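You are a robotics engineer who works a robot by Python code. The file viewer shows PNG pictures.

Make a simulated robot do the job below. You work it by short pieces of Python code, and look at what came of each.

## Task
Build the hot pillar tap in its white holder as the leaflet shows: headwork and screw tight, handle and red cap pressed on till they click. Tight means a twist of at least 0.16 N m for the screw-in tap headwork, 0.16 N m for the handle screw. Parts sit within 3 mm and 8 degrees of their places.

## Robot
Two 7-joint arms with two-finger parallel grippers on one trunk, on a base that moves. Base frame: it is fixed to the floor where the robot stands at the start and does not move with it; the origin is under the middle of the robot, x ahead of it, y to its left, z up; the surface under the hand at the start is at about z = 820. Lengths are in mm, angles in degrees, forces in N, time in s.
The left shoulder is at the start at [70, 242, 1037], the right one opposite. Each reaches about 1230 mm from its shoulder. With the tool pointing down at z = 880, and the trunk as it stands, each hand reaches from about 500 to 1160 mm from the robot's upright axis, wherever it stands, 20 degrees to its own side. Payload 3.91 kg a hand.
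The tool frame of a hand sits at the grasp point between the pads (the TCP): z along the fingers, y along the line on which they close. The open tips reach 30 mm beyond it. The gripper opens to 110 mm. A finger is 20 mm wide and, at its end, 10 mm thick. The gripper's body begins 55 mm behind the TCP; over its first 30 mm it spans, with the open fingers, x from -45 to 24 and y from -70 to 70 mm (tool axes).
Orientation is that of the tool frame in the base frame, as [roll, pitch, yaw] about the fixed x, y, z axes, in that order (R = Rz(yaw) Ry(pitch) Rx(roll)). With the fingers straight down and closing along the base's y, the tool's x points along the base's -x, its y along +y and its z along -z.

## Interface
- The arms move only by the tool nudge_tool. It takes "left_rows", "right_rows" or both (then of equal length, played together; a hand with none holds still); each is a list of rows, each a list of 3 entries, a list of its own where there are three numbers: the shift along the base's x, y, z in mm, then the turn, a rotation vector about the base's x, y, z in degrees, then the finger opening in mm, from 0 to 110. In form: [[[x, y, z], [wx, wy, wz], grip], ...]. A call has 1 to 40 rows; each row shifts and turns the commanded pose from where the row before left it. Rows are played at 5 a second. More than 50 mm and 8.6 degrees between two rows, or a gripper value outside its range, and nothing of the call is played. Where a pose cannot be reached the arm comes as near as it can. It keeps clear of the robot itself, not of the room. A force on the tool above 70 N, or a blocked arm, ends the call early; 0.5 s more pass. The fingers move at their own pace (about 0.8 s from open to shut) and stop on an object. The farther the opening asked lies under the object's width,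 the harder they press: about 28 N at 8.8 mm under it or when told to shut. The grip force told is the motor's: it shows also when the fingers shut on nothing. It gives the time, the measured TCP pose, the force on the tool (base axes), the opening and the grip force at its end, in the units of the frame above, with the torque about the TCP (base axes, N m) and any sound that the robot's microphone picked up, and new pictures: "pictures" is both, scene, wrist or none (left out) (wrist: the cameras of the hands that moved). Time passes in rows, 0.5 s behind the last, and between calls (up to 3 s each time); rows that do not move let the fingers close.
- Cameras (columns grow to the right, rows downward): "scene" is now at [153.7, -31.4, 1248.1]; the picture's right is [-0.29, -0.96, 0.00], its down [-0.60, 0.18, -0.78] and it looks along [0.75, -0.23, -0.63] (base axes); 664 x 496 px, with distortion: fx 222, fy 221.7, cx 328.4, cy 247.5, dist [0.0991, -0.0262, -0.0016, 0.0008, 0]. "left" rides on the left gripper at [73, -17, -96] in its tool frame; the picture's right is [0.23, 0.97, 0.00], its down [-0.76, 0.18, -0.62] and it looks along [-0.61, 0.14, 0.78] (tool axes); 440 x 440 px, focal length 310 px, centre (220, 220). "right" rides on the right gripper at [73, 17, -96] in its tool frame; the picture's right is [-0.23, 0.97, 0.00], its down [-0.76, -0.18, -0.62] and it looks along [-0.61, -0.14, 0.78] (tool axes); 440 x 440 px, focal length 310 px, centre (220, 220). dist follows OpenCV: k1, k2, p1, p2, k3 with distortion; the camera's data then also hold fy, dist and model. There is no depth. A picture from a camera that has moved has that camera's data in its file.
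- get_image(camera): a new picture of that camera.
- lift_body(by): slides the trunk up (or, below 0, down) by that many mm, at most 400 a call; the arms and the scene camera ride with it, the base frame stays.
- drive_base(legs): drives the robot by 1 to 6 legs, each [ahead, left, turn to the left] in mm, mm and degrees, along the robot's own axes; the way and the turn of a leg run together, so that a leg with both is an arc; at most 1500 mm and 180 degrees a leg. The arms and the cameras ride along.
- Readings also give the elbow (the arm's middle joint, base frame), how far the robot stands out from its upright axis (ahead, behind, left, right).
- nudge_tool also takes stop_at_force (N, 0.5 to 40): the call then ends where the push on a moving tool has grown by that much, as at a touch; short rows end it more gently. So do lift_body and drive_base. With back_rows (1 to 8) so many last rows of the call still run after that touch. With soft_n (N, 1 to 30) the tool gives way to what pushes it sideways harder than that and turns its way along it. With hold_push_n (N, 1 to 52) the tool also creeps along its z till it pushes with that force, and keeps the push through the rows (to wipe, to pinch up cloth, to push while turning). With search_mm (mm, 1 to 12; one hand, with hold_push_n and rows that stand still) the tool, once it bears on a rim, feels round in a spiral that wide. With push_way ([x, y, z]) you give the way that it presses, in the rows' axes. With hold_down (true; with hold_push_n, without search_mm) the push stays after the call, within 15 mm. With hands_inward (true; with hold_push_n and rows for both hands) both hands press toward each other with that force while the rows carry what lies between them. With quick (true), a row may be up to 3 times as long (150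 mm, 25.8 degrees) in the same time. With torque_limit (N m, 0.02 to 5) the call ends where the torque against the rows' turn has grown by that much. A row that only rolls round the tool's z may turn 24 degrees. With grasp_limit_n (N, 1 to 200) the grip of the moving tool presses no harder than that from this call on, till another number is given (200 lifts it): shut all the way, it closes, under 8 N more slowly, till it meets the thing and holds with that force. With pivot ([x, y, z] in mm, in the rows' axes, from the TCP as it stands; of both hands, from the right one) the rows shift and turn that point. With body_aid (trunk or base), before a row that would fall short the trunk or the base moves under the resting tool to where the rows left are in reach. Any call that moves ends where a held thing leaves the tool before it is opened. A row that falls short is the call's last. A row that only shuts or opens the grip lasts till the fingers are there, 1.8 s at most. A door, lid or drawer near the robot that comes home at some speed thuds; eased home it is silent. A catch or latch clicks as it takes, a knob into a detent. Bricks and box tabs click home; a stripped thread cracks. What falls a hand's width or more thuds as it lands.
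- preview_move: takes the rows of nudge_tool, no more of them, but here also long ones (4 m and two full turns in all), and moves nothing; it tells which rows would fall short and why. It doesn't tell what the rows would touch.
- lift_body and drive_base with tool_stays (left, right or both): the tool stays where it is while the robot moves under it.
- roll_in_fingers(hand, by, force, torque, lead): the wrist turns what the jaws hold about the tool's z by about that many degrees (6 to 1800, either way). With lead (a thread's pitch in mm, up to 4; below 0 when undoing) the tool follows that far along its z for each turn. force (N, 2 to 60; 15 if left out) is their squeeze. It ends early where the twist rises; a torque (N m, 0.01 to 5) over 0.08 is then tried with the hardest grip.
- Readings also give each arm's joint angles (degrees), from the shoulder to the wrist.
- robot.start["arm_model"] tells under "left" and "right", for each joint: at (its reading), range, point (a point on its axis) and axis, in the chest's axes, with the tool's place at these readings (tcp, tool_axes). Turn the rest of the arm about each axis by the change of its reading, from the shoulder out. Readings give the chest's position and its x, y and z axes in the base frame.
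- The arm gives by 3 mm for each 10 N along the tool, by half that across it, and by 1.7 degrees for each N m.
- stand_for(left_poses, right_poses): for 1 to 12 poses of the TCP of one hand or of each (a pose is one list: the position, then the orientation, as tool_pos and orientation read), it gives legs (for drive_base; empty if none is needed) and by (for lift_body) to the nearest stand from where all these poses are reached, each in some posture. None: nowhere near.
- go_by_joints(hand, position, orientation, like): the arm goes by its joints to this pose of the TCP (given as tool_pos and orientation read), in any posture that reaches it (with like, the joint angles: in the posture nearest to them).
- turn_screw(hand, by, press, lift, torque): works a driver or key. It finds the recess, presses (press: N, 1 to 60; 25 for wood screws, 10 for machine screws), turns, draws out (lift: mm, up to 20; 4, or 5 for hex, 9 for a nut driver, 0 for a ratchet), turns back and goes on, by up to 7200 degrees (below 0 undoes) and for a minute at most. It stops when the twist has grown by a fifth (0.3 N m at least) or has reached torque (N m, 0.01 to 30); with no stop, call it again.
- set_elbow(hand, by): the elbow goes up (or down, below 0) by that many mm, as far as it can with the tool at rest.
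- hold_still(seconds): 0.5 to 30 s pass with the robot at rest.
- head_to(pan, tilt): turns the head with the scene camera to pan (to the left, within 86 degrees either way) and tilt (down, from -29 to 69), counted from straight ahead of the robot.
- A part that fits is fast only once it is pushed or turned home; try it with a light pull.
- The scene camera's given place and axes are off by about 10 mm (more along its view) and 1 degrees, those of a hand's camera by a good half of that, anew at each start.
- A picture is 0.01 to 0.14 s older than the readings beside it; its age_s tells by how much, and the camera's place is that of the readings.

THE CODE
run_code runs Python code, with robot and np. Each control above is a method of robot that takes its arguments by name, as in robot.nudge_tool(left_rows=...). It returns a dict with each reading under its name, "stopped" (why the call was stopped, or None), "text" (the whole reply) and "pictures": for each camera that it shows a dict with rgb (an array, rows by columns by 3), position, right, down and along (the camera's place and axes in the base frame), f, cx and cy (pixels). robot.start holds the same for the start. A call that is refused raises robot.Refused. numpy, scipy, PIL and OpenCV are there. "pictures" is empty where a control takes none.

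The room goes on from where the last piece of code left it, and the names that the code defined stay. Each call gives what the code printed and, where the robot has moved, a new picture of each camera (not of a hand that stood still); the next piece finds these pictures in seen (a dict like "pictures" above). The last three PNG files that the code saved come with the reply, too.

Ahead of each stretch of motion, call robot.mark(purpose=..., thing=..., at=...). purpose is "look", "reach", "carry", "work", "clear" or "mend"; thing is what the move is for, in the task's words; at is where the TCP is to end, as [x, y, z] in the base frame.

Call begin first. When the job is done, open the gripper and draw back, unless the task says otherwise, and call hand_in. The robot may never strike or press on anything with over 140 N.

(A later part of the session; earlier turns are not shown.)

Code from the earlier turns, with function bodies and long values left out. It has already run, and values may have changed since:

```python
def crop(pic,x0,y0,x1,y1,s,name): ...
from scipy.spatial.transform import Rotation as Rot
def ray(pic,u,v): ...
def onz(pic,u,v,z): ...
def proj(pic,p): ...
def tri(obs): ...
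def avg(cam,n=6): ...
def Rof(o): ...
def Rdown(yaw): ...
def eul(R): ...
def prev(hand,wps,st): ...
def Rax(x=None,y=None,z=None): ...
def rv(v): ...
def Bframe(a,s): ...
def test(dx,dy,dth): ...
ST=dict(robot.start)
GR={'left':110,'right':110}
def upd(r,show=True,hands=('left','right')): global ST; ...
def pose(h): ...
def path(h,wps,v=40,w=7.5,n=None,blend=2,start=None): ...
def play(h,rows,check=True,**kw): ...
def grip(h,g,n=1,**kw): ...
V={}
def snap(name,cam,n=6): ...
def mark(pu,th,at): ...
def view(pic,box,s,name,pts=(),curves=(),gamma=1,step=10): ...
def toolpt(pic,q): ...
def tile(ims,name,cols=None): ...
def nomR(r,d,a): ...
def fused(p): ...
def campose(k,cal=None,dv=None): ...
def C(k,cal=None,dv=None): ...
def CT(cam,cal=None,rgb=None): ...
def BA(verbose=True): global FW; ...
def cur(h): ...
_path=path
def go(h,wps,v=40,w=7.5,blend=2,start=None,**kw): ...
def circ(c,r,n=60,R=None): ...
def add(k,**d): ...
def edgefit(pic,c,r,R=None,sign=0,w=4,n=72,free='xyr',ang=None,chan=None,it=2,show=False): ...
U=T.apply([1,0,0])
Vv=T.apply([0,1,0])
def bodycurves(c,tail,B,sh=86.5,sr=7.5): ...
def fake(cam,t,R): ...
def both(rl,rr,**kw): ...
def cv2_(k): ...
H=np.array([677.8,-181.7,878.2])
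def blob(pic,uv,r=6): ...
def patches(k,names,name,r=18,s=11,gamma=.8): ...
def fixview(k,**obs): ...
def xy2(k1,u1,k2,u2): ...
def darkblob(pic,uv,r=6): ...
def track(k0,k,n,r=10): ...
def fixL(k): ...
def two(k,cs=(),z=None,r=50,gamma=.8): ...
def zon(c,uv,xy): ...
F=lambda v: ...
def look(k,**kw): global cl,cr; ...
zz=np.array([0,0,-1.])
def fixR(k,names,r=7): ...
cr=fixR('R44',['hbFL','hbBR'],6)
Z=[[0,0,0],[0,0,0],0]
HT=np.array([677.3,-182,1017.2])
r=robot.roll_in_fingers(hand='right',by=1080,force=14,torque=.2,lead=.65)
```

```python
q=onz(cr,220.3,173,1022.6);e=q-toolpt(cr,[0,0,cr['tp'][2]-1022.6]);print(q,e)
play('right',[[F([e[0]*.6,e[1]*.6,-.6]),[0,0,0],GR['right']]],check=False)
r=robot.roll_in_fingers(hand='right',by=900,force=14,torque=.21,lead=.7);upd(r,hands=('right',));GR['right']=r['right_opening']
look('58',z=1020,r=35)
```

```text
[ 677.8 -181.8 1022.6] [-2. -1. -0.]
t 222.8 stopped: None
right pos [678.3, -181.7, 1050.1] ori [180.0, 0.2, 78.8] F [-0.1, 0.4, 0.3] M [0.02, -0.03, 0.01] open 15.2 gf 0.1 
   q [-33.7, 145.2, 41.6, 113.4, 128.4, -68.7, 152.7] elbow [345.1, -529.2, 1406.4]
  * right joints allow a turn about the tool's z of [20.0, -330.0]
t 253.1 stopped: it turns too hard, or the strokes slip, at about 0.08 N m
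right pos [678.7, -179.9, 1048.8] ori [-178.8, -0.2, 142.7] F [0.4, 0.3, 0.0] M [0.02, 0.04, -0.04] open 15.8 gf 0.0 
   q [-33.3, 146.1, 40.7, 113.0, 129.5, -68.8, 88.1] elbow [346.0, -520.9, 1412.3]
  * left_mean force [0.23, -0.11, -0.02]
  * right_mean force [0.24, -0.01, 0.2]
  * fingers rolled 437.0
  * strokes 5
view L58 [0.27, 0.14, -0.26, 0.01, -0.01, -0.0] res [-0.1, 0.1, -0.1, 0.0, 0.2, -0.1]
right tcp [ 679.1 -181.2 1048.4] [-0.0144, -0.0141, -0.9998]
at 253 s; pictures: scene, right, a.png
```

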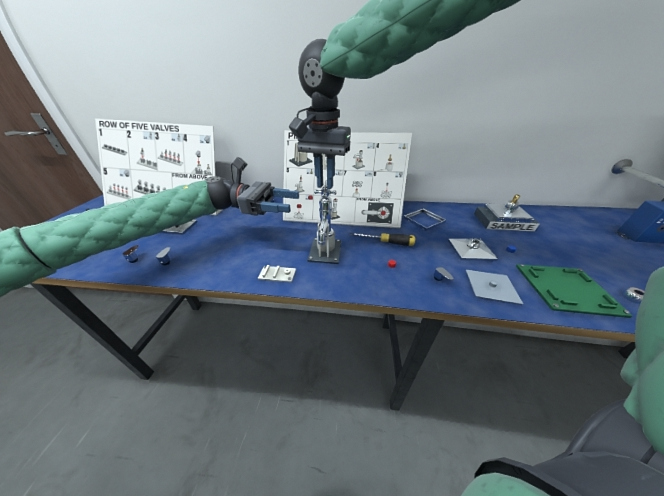

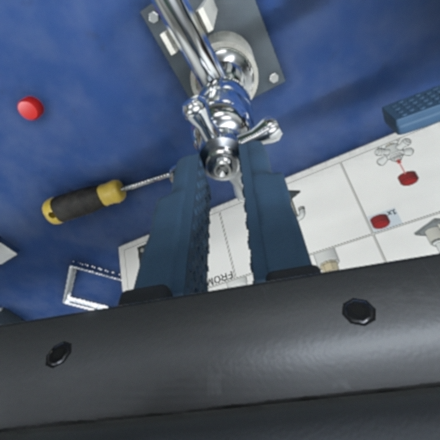

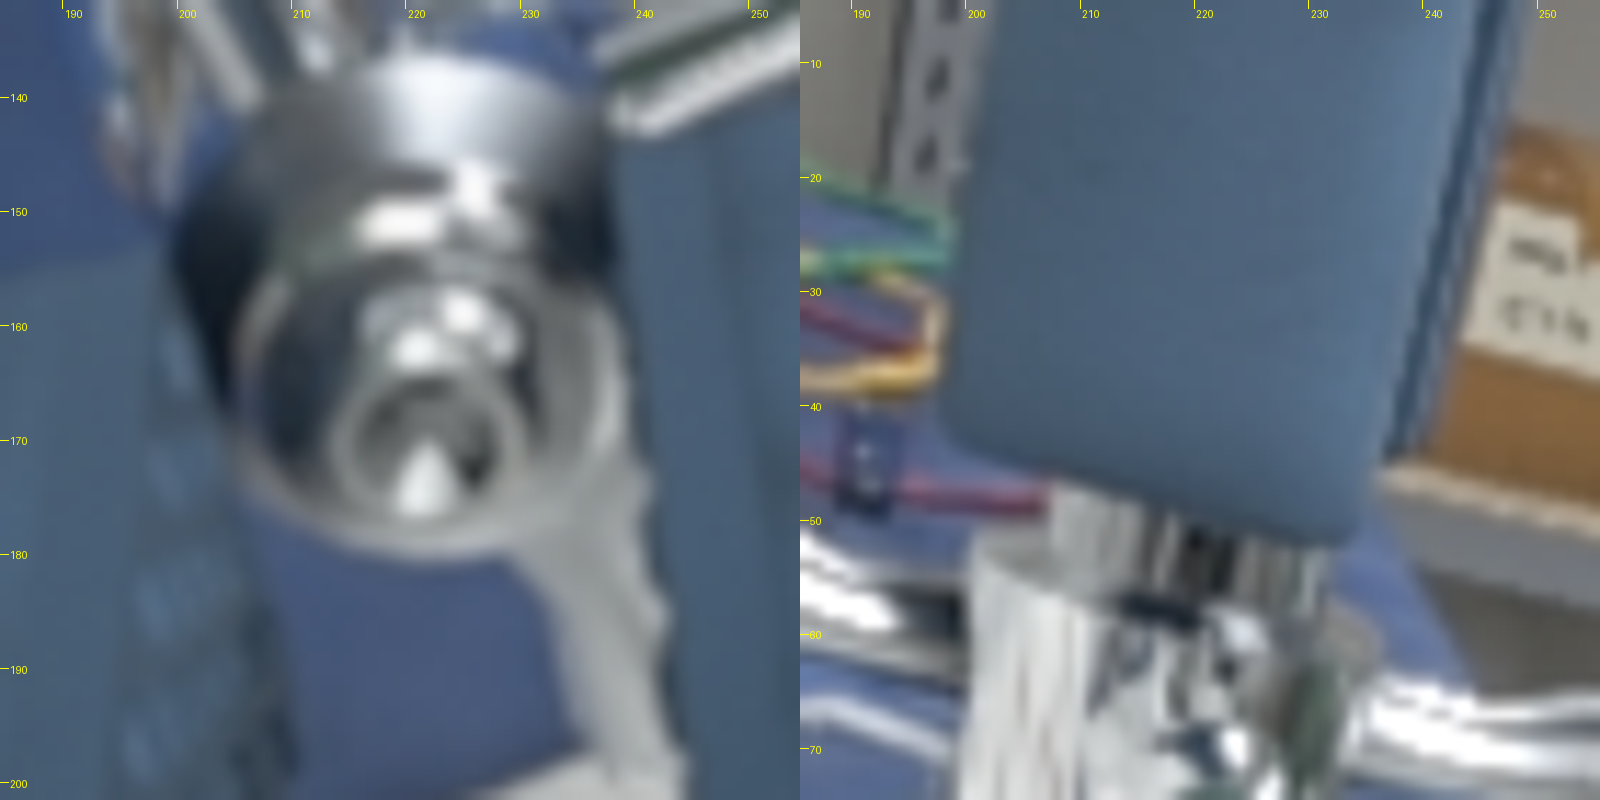

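```python
i1=view(V['R0'],(225,45,375,130),7,'a.png');i2=view(V['R58'],(30,155,180,240),7,'a.png');tile([i1,i2],'a.png',1)
i1=view(V['L18'],(65,90,165,255),6.5,'b.png');i2=view(V['L14'],(65,135,165,300),6.5,'b.png');tile([i1,i2],'b.png')
i1=view(V['R38'],(0,165,150,230),7,'c.png');i2=view(V['R23'],(0,70,150,145),7,'c.png');tile([i1,i2],'c.png',1)
```

```text
at 253 s; pictures: a.png, b.png, c.png
```

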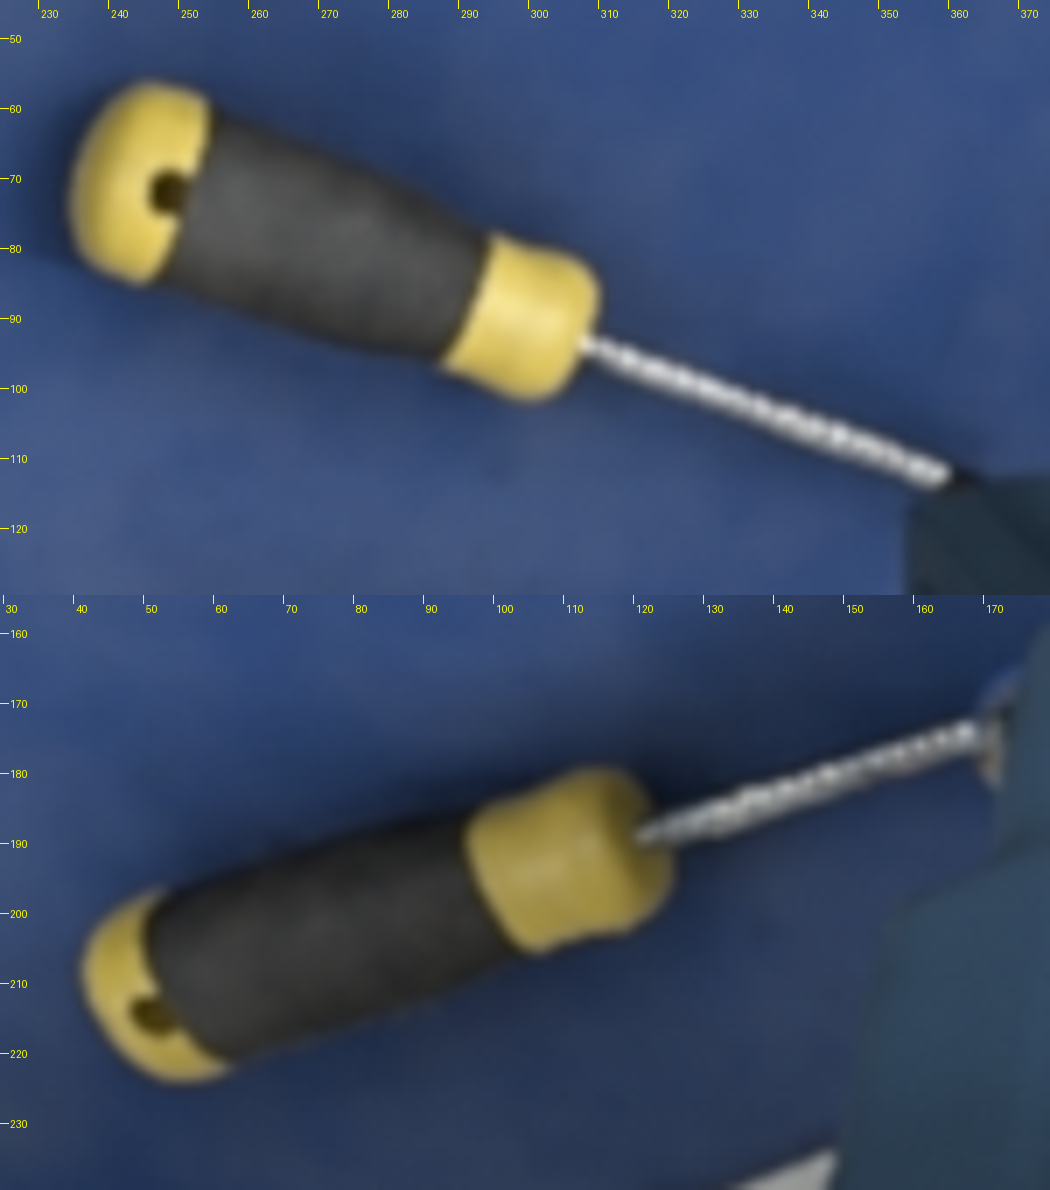

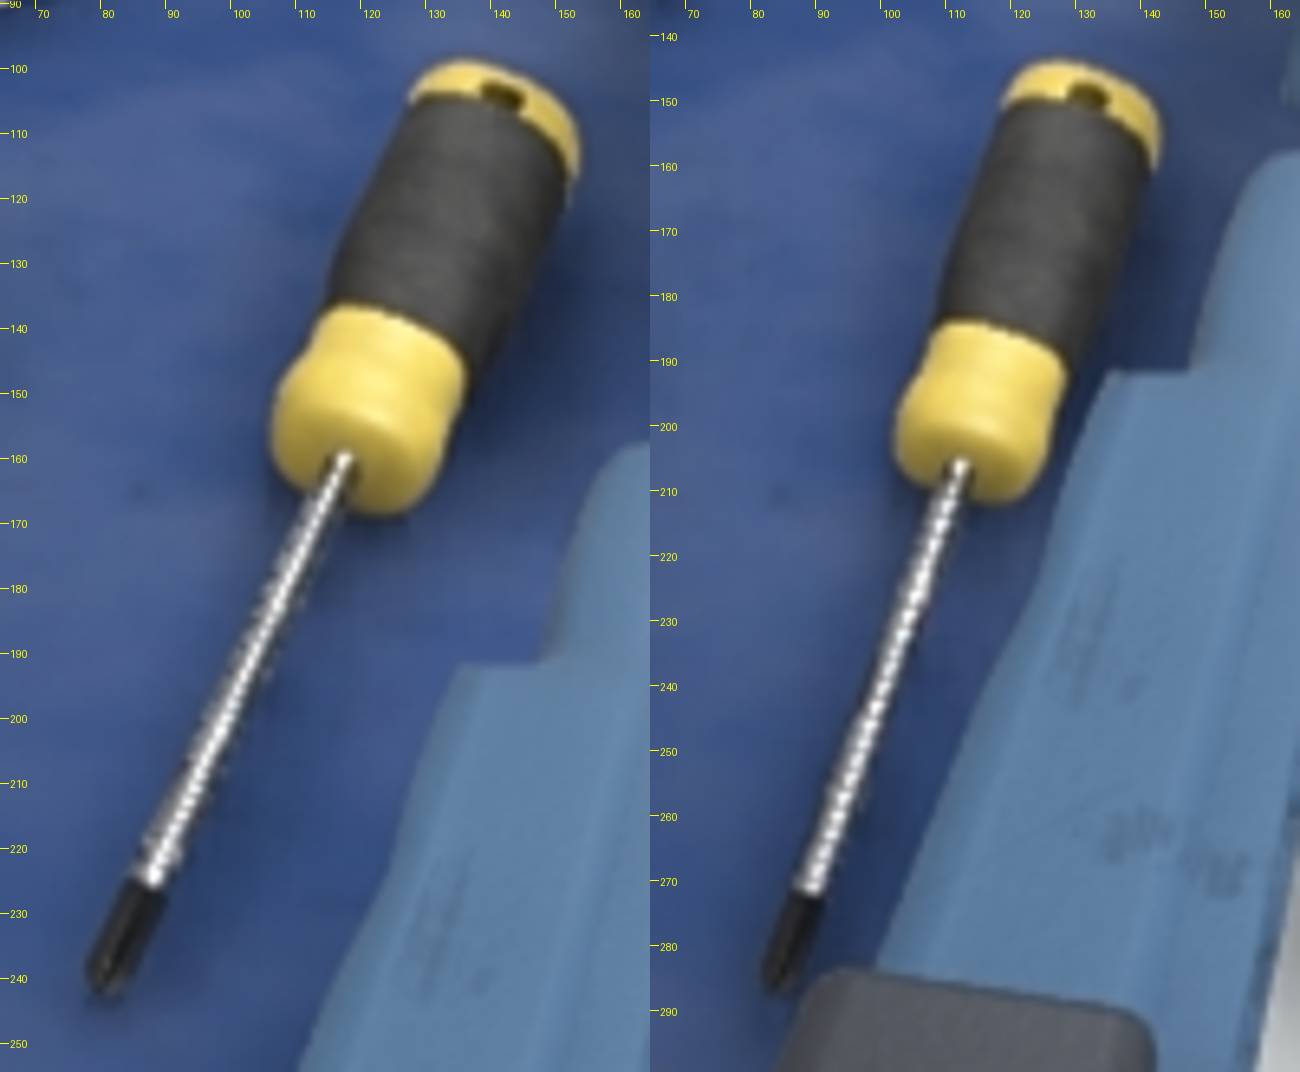

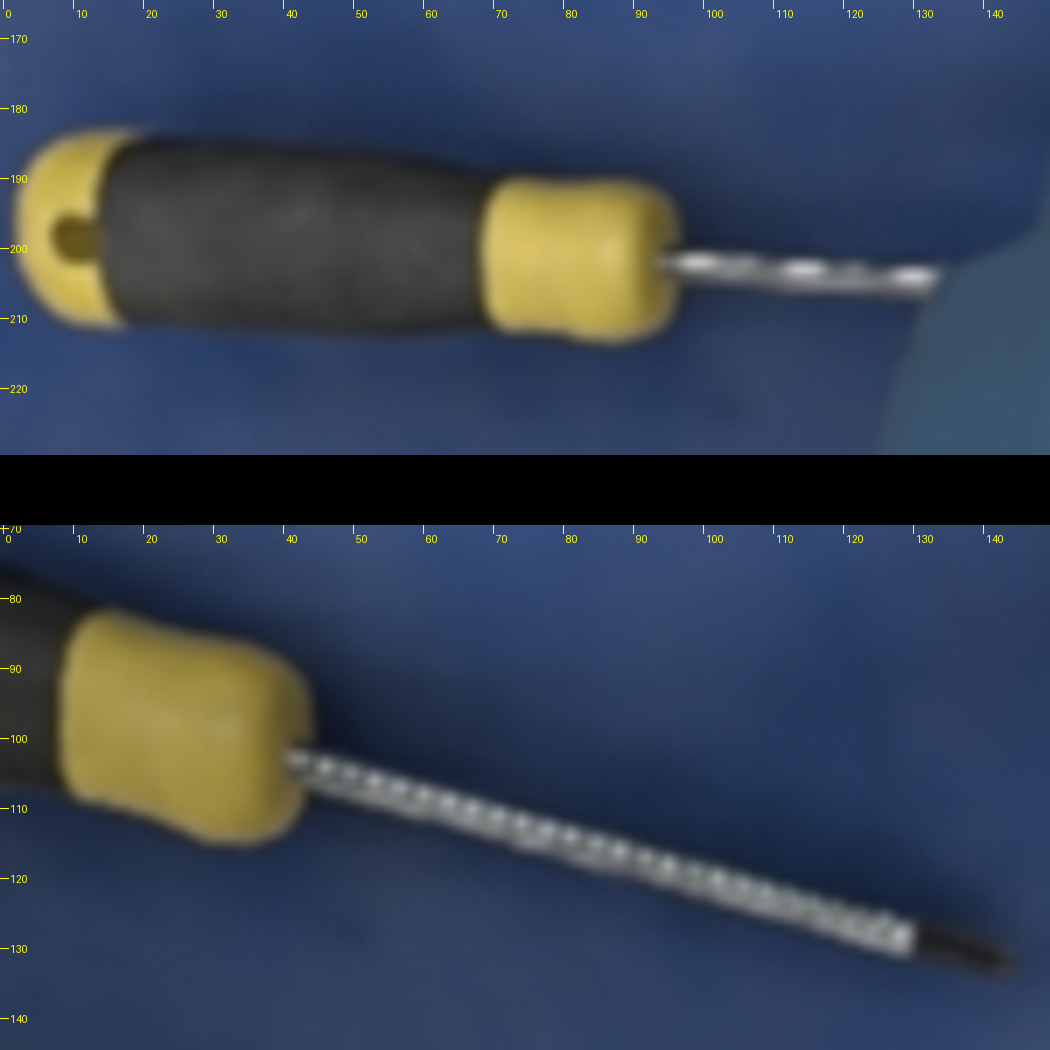

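```python
DT,e=tri([(C('L18'),80,242.3),(C('L14'),83.7,287.5),(C('R23'),144.5,132.3),(C('R14'),135.5,159.3)]);print('tip',DT,e)
DC,e=tri([(C('L18'),117.5,160.7),(C('L14'),112.5,206.5),(C('R23'),40.5,103),(C('R38'),93.5,202),(C('R0'),307.5,93.3),(C('R58'),120.5,189)]);print('collar',DC,e)
DH,e=tri([(C('L18'),141.8,104.5),(C('L14'),132,149.3),(C('R38'),10,198.7),(C('R0'),248.7,72),(C('R58'),51.5,214.7)]);print('hang hole',DH,e)
da=DT-DC;print(np.linalg.norm(da));da/=np.linalg.norm(da);print(np.round(da,3).tolist(),np.degrees(np.arctan2(da[1],da[0])),(DH-DC)@da)
BD=Bframe(da,[0,0,1])
def drvcurves(c,dc,B): return [proj(c,circ(dc+B.apply([0,0,s]),r,R=B)) for s,r in ((-8,14),(-28,13.5),(-55,16.5),(-90,17.5),(-108,8),(85,3),(100,1))]
i1=view(V['R0'],(225,45,375,130),7,'a.png',curves=drvcurves(C('R0'),DC,BD));i2=view(V['R38'],(0,165,150,230),7,'a.png',curves=drvcurves(C('R38'),DC,BD));tile([i1,i2],'a.png',1)
gD=DC-da*16+[0,0,17];HO=np.array([HT[0],HT[1],1022+20+116])
Gp=Rax(x=-da,z=[0,0,-1])
print('A left',prev('left',[([700,-60,1120],Rax(y=-U,z=-Vv+[0,0,-1])),(gD+[0,0,260],Gp),(gD,Gp),(gD+[0,0,260],Rax(y=-U,z=-Vv+[0,0,-1])),(HO+17*Vv,Rax(x=[0,0,1],z=-Vv))],ST)['text'][:200])
for yw in (-20,0,20,40):
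    zd=rv([0,0,yw]).apply([1,0,0]);Gh=Rax(x=[0,0,1],z=zd)
    print('B right',yw,prev('right',[([660,-230,1100],Rdown(-20)),(gD+[0,0,100],Gp),(gD,Gp),(gD+[0,0,120],Gp),(HO-17*zd,Gh)],ST)['text'][:200])
for yw in (60,100,157,200):
    print('B left',yw,prev('left',[([700,-20,1150],Rax(y=-U,z=-Vv+[0,0,-1])),([700,0,1280],Rdown(66)),(HO+[0,60,150],Rdown(yw))],ST)['text'][:200])
for yw in (-24,66,100): print('A right',prev('right',[(HO+[0,0,150],Rdown(yw)),(HO+[0,0,30],Rdown(yw))],ST)['text'][:200])
```

```text
tip [ 723.2 -277.8  825.1] [0.6, 0.1, 0.2, 0.3]
collar [ 666.7 -362.1  833.6] [1.0, 0.4, 0.2, 0.9, 0.6, 1.1]
hang hole [ 616.5 -435.2  850.7] [0.7, 0.5, 0.5, 0.1, 1.1]
101.83030716489317
[0.555, 0.828, -0.084] 56.15251672112724 -89.83147268201994
A left left hand would fall short: row 2, 3, 4, 5 (row 2: the arm would meet the other arm; short by 255.0 mm and 37.0 degrees; another posture of the arm reaches the last pose; with body_aid the robot looks
B right -20 every row is in reach
B right 0 every row is in reach
B right 20 every row is in reach
B right 40 every row is in reach
B left 60 every row is in reach
B left 100 every row is in reach
B left 157 left hand would fall short: row 3 (row 3: the arm would meet the other arm; short by 13.0 mm and 10.0 degrees; the last pose is in reach with the trunk moved by -50.0 mm; with body_aid the robot looks
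B left 200 left hand would fall short: row 3 (row 3: the arm would meet the other arm; short by 19.0 mm and 20.0 degrees; the last pose is in reach with the trunk moved by -50.0 mm; with body_aid the robot looks
A right every row is in reach
A right every row is in reach
A right every row is in reach
at 253 s; pictures: scene, a.png
```

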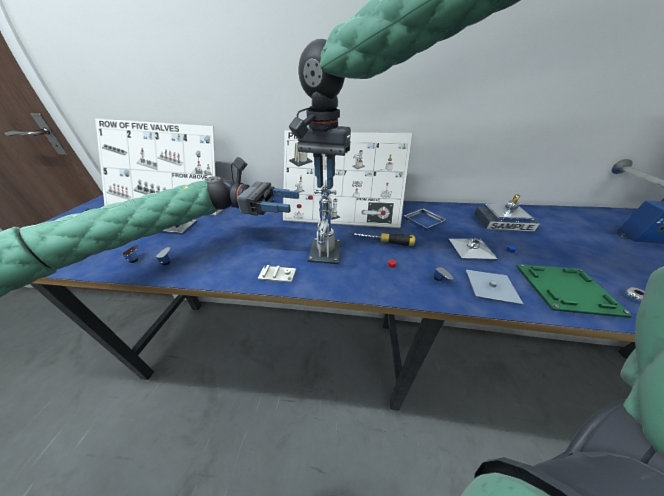

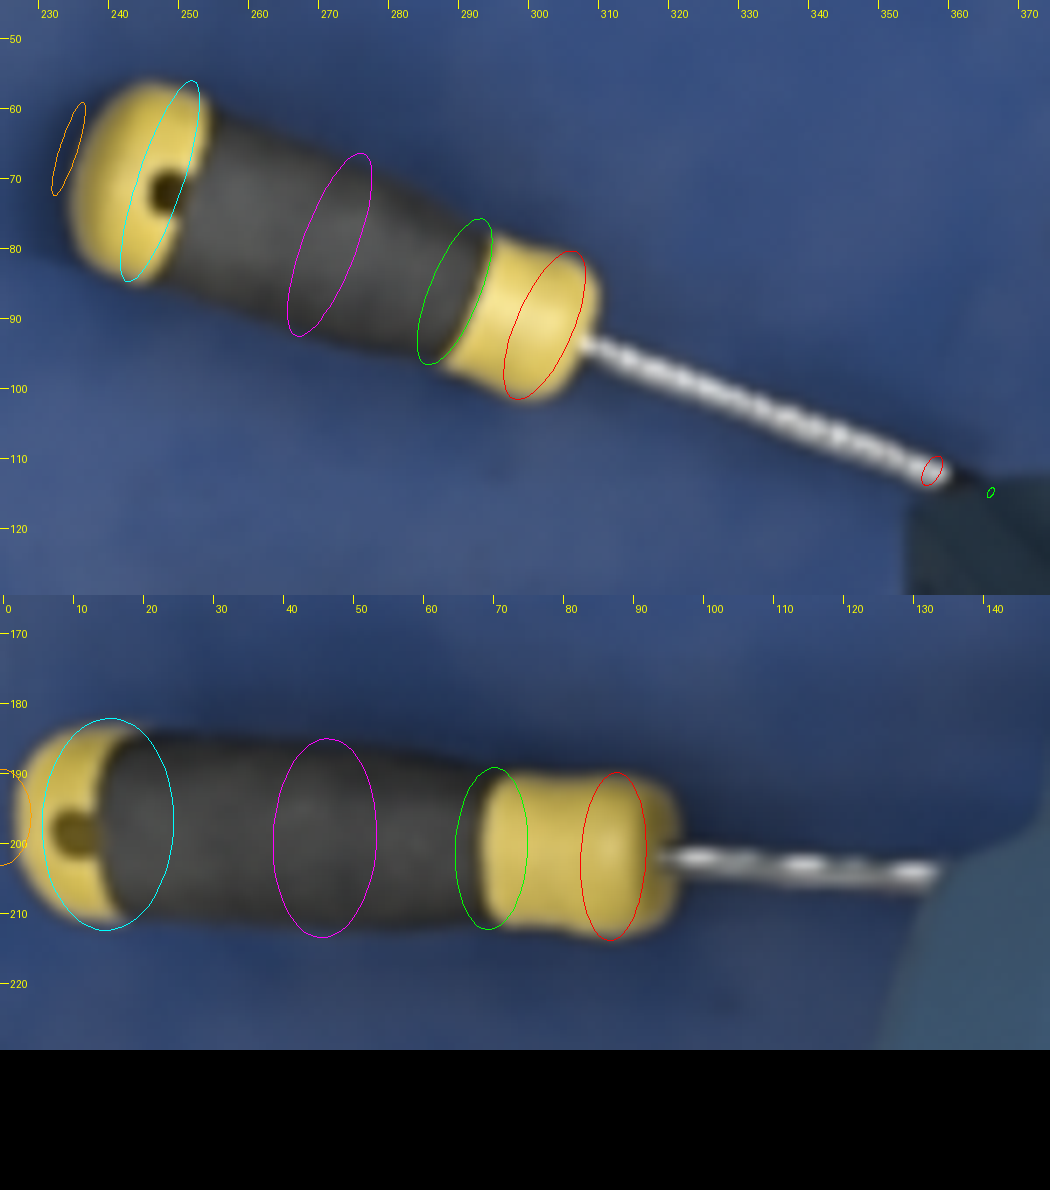

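```python
Gp=Rax(y=np.cross([0,0,-1],-da),z=np.array([0,0,-1])-da*(da@[0,0,-1]));print(eul(Gp))
gD=DC-da*16-Gp.apply([0,0,19]);print(gD)
t,R=cur('right')
mark('reach','screwdriver',gD)
go('right',[(t+[0,0,30],None,None),([660,-320,1050],Rdown(20),48),(gD+[0,0,55],Gp,48)],v=35,blend=1.2)
snap('L59','left');p=snap('R59','right');c=C('R59');cl=fixL('L59')
i1=view(p,(140,0,310,280),3,'a.png',curves=drvcurves(c,DC,BD))
i2=view(V['L59'],(185,15,255,85),11,'a.png');tile([i1,i2],'a.png')
```

```text
[179.99999999999997, -4.8211902414582495, -123.84748327887277]
[ 658.7 -374.   853.9]
t 256.6 stopped: None
right pos [658.3, -375.9, 908.9] ori [179.8, -4.5, -124.0] F [0.0, 0.6, 0.1] M [0.0, 0.0, -0.04] open 47.9 gf 0.1 
   q [-46.3, 120.7, 43.9, 117.6, 104.8, -79.2, -8.2] elbow [303.1, -694.9, 1224.5]
  * right joints allow a turn about the tool's z of [190.0, -160.0]
view L59 [0.33, 0.03, -0.3, 0.0, -0.02, -0.0] res [0.0, -0.0, -0.2, 0.1, 0.1, -0.0]
at 257 s; pictures: scene, right, a.png
```

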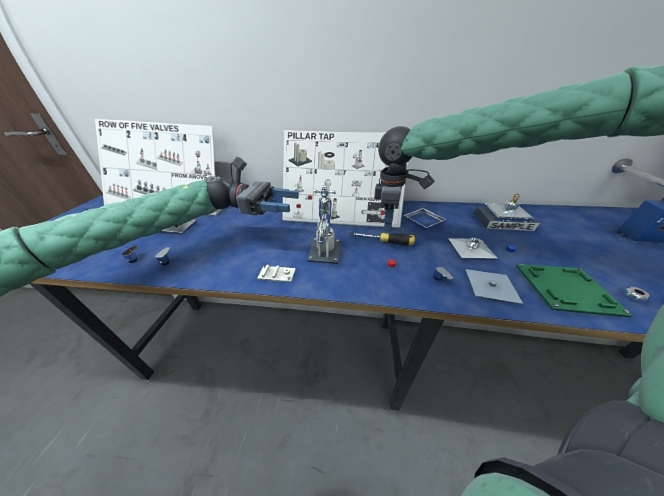

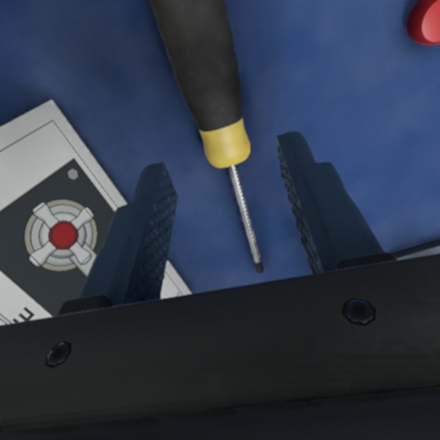

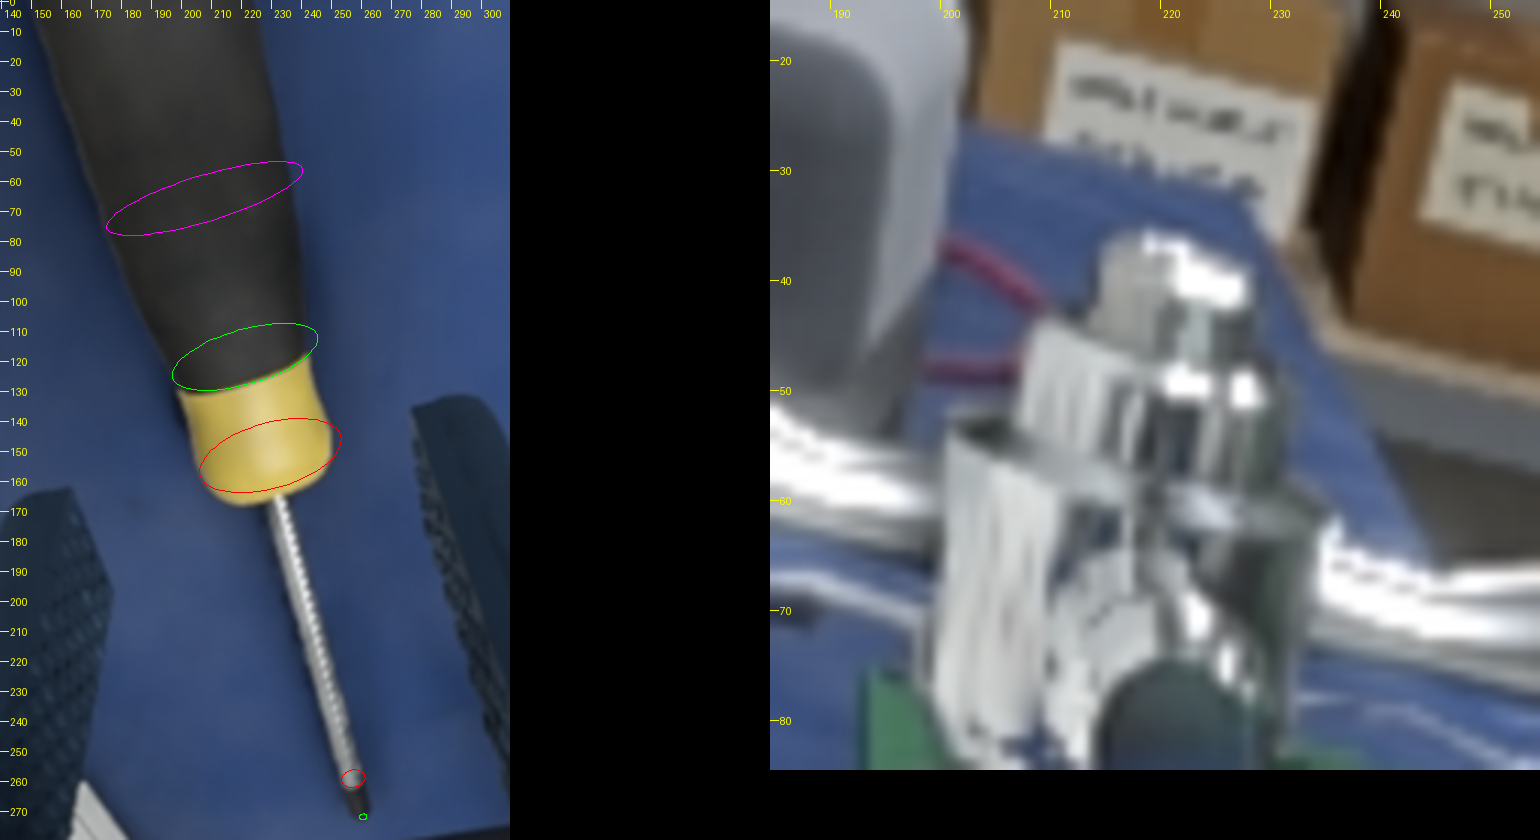

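```python
gD2=gD+Gp.apply([0,-.7,0])
rows=_path('right',[(gD2,Gp,48)],v=22,start=(c['tp'],c['tR']))
play('right',rows)
p=snap('R60','right');c=C('R60');print(c['tp'])
view(p,(120,0,330,330),3.5,'a.png',curves=drvcurves(c,DC,BD)+[proj(CT('right'),[[60,0,19],[-60,0,19]])],gamma=.7)
```

```text
t 257.8 stopped: None
right pos [659.1, -373.7, 854.4] ori [-179.7, -5.1, -123.9] F [-0.9, -0.2, 0.0] M [0.01, 0.0, 0.0] open 47.9 gf 0.1 
   q [-50.4, 121.3, 42.4, 118.3, 100.5, -75.0, -6.3] elbow [322.2, -690.2, 1210.4]
  * right joints allow a turn about the tool's z of [190.0, -160.0]
[ 659.4 -373.7  854.2]
at 258 s; pictures: scene, right, left, a.png
```

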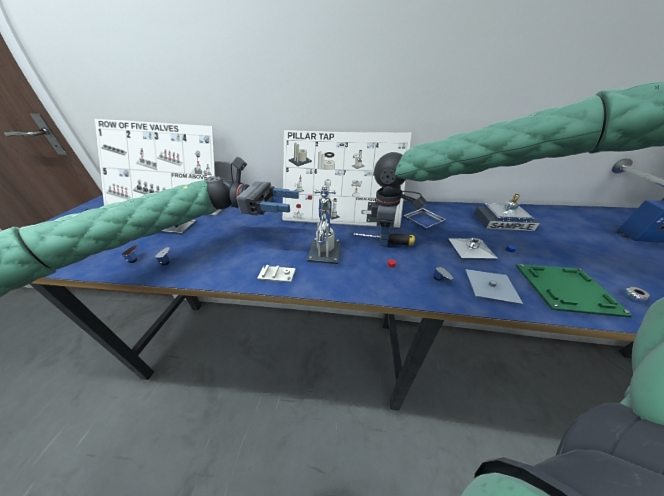

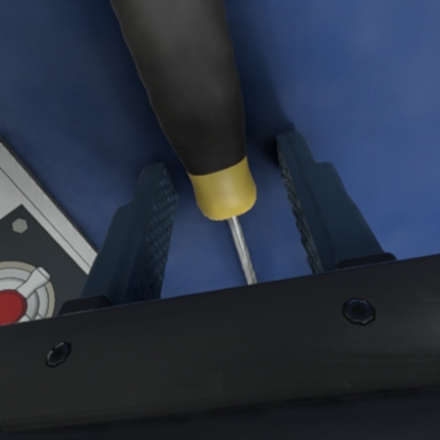

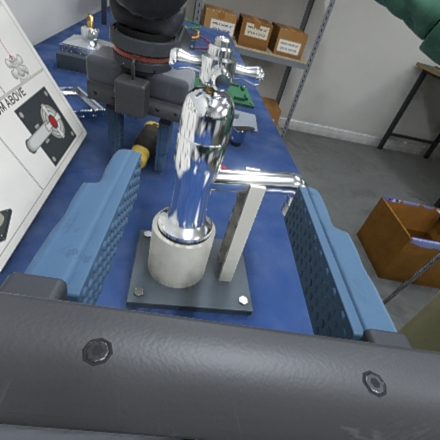

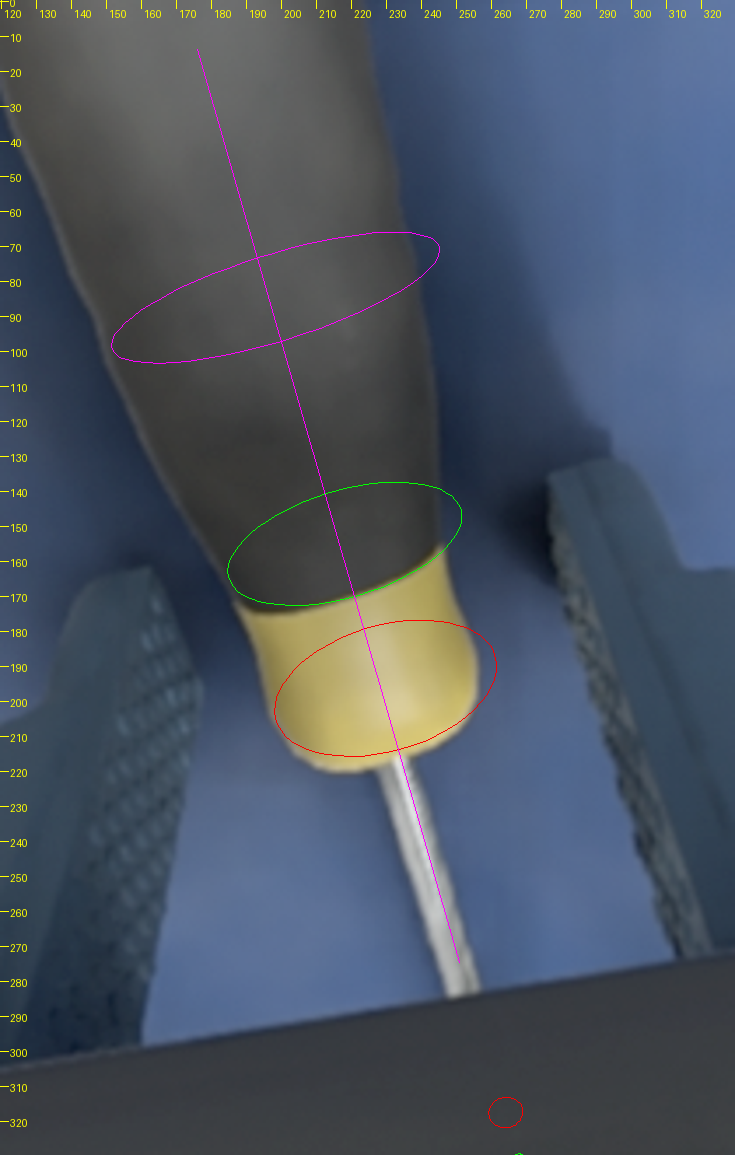

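```python
r=play('right',[[F(c['tR'].apply([0,-.8,0])),[0,0,0],48],[[0,0,0],[0,0,0],0]],grasp_limit_n=200)
p=snap('R61','right');c=C('R61');PICK=(c['tp'].copy(),c['tR']);print(PICK[0])
dcT=c['tR'].inv().apply(DC-c['tp']);daT=c['tR'].inv().apply(da);print(dcT,np.round(daT,3).tolist())
dcT[1]=0;daT[1]=0
STOP=np.array([677.3,-182,1021.2])
COL=STOP+[0,0,20+101]
def plan(yw,yl):
    zd=rv([0,0,yw]).apply([1,0,0]);Gh=Rax(x=[0,0,1],z=zd);Gh=Rot.from_rotvec(np.cross(Gh.apply(daT),[0,0,-1]))*Gh
    th=COL-Gh.apply(dcT);t,R=PICK
    # turn the tip outward (away from the tap) while it goes down
    mid=Rax(x=[0,-.7,.7],z=[.85,-.25,-.45]) 
    wr=[(t+[-10,0,110],None,None),([640,-360,1100],mid,None),(th-zd*110,rv([0,0,-20])*Gh,None),(th,Gh,None)]
    tl,Rl=cur('left')
    wl=[(tl+Vv*25+[0,0,90],None,None),([705,-70,1260],Rdown(yl-45)*rv([0,-20,0]),52),(COL+[0,0,150],Rdown(yl),52)]
    n=max(len(_path('right',wr,w=8,blend=4,start=PICK)),len(_path('left',wl,w=8,blend=4,start=(tl,Rl))))
    rr=_path('right',wr,w=8,n=n,blend=4,start=PICK);rl=_path('left',wl,w=8,n=n,blend=4,start=(tl,Rl))
    print(yw,yl,n,robot.preview_move(left_rows=rl+[[[0,0,-88],[0,0,0],52]],right_rows=rr+[Z])['text'][:400] if n<40 else '')
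    return rl,rr,th,Gh,zd
for yw,yl in ((40,130),(50,140),(60,150)): plan(yw,yl)
```

```text
t 258.9 stopped: None
right pos [658.9, -373.5, 855.0] ori [-179.8, -5.0, -123.9] F [0.2, 0.4, -0.2] M [0.03, 0.02, 0.02] open 26.5 gf 27.8 
   q [-50.5, 121.4, 42.4, 118.1, 100.8, -75.0, -6.5] elbow [322.2, -690.2, 1210.4]
  * right joints allow a turn about the tool's z of [190.0, -160.0]
[ 659.5 -373.   854.7]
[-14.8   0.2  19.8] [-1.0, 0.002, -0.003]
40 130 27 right hand would fall short: row 18, 19, 20, 21, 22, 23, 24, 25 (row 18: joint 4 at its end (1 is at the shoulder); short by 5.0 mm and 2.0 degrees; another posture of the arm reaches the last pose; with body_aid the robot looks for a place from which the rows are in reach)
50 140 28 right hand would fall short: row 20, 21, 22, 23 (row 20: joint 4 at its end (1 is at the shoulder); short by 13.0 mm and 8.0 degrees; another posture of the arm reaches the last pose; with body_aid the robot looks for a place from which the rows are in reach)
60 150 29 every row is in reach
at 259 s; pictures: scene, right
```

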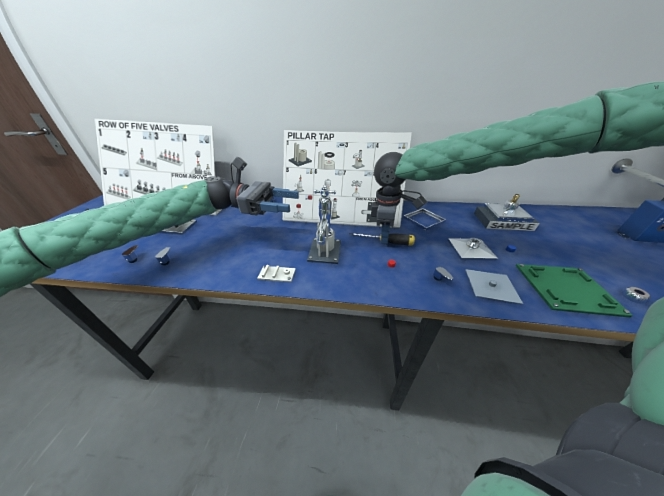

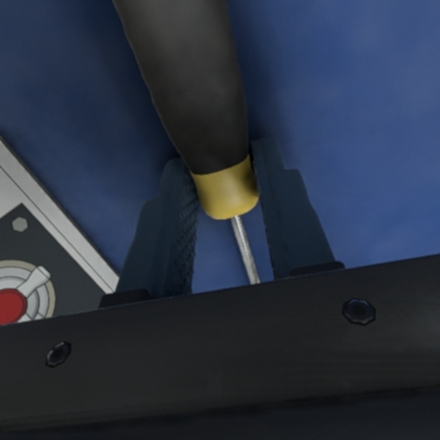

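```python
rl,rr,thR,GhR,zd=plan(60,150)
def traj(start,rows):
    t,R=start;o=[]
    for a,b,g in rows: t=t+a;R=rv(b)*R;o.append((t,R))
    return o
AM=robot.start['arm_model']
def fk(h,q):
    m=AM[h];Rr=Rot.identity();tt=np.zeros(3);ax=[];pt=[]
    for i in range(7):
        a=Rr.apply(m['axis'][i]);p=Rr.apply(m['point'][i])+tt;ax.append(a);pt.append(p)
        D=rv(a/np.linalg.norm(a)*(q[i]-m['at'][i]));Rr=D*Rr;tt=D.apply(tt-p)+p
    tcp=Rr.apply(m['tcp'])+tt;return tcp,np.array(ax),np.array(pt)
def elbows(h,q,rows):
    q=np.array(q,float);o=[]
    for a,b,g in rows:
        for _ in range(8):
            tcp,ax,pt=fk(h,q);J_=np.vstack([np.cross(ax,tcp-pt).T/1000,ax.T]);q+=np.degrees(np.linalg.pinv(J_)@np.r_[np.array(a)/1000,np.radians(b)]/8)
        o.append((fk(h,q)[2][3]+ST['chest position'],q.copy()))
    return o
TR=traj(PICK,rr);TL=traj(cur('left'),rl);ER=elbows('right',ST['right_joint angles'],rr);EL=elbows('left',ST['left_joint angles'],rl)
def leafd(p): return (835+(min(p[2],1080)-821)*.55-p@U)*.87 if p[2]<1100 else 999
def tapd(p): return np.hypot(max(0,np.linalg.norm(p[:2]-H[:2])-30),max(0,p[2]-1022))
for i,((t,R),(t2,R2)) in enumerate(zip(TR,TL)):
    tip=t+R.apply(dcT+daT*101);end=t+R.apply(dcT-daT*105);fl_=[t2+R2.apply([0,s*50,30]) for s in (1,-1)]+[t2+R2.apply([90,-17,-96])]
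    if i%2==0: print(i,'tip',tip.round(),round(tapd(tip)),round(min(leafd(tip),leafd(end))),'| L',round(min(map(tapd,fl_))),round(min(map(leafd,fl_))),'end-L',round(min(np.linalg.norm(end-f) for f in fl_)),round(min(f[2] for f in fl_[:2])-end[2]),'elb',ER[i][0].round(),EL[i][0].round())
print(ER[-1][1],EL[-1][1])
```

```text
60 150 29 every row is in reach
0 tip [ 722. -279.  838.] 77 62 | L 65 161 end-L 379 130 elb [ 317. -692. 1218.] [536. 516. 978.]
2 tip [ 714. -277.  905.] 72 101 | L 79 186 end-L 390 115 elb [ 296. -694. 1238.] [ 534.  525. 1019.]
4 tip [ 701. -272.  946.] 63 132 | L 97 202 end-L 394 99 elb [ 283. -693. 1256.] [ 530.  530. 1077.]
6 tip [ 686. -266.  965.] 55 155 | L 109 208 end-L 392 82 elb [ 271. -692. 1268.] [ 521.  526. 1147.]
8 tip [ 672. -264.  979.] 53 162 | L 121 999 end-L 388 62 elb [ 256. -696. 1273.] [ 508.  511. 1217.]
10 tip [ 659. -266.  992.] 56 171 | L 135 999 end-L 383 41 elb [ 239. -704. 1270.] [ 492.  485. 1282.]
12 tip [ 649. -271. 1004.] 64 203 | L 152 999 end-L 373 22 elb [ 219. -716. 1258.] [ 474.  449. 1338.]
14 tip [ 640. -275. 1013.] 71 212 | L 171 999 end-L 354 9 elb [ 198. -732. 1235.] [ 455.  407. 1385.]
16 tip [ 631. -277. 1017.] 76 221 | L 188 999 end-L 306 6 elb [ 177. -749. 1203.] [ 437.  360. 1422.]
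18 tip [ 625. -278. 1019.] 80 227 | L 206 999 end-L 259 9 elb [ 157. -763. 1165.] [ 420.  311. 1449.]
20 tip [ 622. -280. 1023.] 83 230 | L 216 999 end-L 222 11 elb [ 140. -773. 1130.] [ 406.  273. 1465.]
22 tip [ 622. -281. 1030.] 84 232 | L 220 999 end-L 198 7 elb [ 127. -778. 1105.] [ 395.  248. 1474.]
24 tip [ 632. -269. 1037.] 70 232 | L 224 999 end-L 121 4 elb [ 133. -775. 1120.] [ 383.  233. 1483.]
26 tip [ 654. -228. 1041.] 29 231 | L 233 999 end-L 30 8 elb [ 180. -761. 1155.] [ 368.  219. 1493.]
28 tip [ 677. -182. 1041.] 19 229 | L 241 999 end-L 52 15 elb [ 240. -742. 1167.] [ 356.  209. 1500.]
[ -48.3  109.4   58.4  127.7   26.6    7.9 -100.8] [ 150.2   -0.5 -125.4   76.3  -23.7   86.1   22.1]
at 259 s; pictures: scene
```

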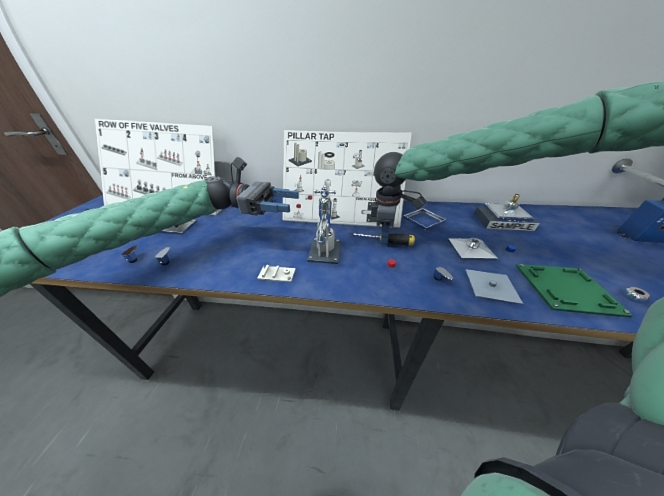

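```python
for i in range(8,23): rl[i][0][2]+=1.0
mark('carry','screwdriver',thR)
both(rl,rr)
snap('L62','left');snap('R62','right');snap('S62','scene')
cr=C('R62');cl=C('L62');dc=toolpt(cr,dcT);Bd=Bframe(cr['tR'].apply(daT),[1,0,0]);print(dc,np.round(cr['tR'].apply(daT),3).tolist(),cl['tp'])
view(V['S62'],(285,70,375,200),9,'a.png',curves=drvcurves(C('S62'),dc,Bd))
i1=view(V['L62'],(120,20,320,260),4,'b.png',curves=drvcurves(cl,dc,Bd));i2=view(V['R62'],(100,0,300,300),3.3,'b.png',curves=drvcurves(cr,dc,Bd));tile([i1,i2],'b.png')
```

```text
t 265.6 stopped: None
left pos [677.1, -183.8, 1307.9] ori [-179.8, -0.1, -30.3] F [0.2, -0.2, 0.0] M [0.0, 0.03, 0.04] open 52.6 gf 0.1 
   q [149.0, 1.3, -122.0, 76.4, -26.9, 86.8, 24.8] elbow [363.6, 220.7, 1492.6]
right pos [668.8, -199.0, 1156.6] ori [-89.6, -89.8, -30.4] F [0.2, 0.9, -0.8] M [-0.01, -0.01, -0.03] open 26.5 gf 28.1 
   q [-51.7, 109.1, 62.4, 128.2, 17.1, 5.8, -92.8] elbow [243.2, -743.1, 1156.2]
  * left joints allow a turn about the tool's z of [220.0, -160.0]
  * right joints allow a turn about the tool's z of [320.0, -120.0]
[ 678.2 -182.3 1141.8] [-0.004, 0.0, -1.0] [ 677.5 -183.5 1306.9]
at 266 s; pictures: scene, right, left, a.png, b.png
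```

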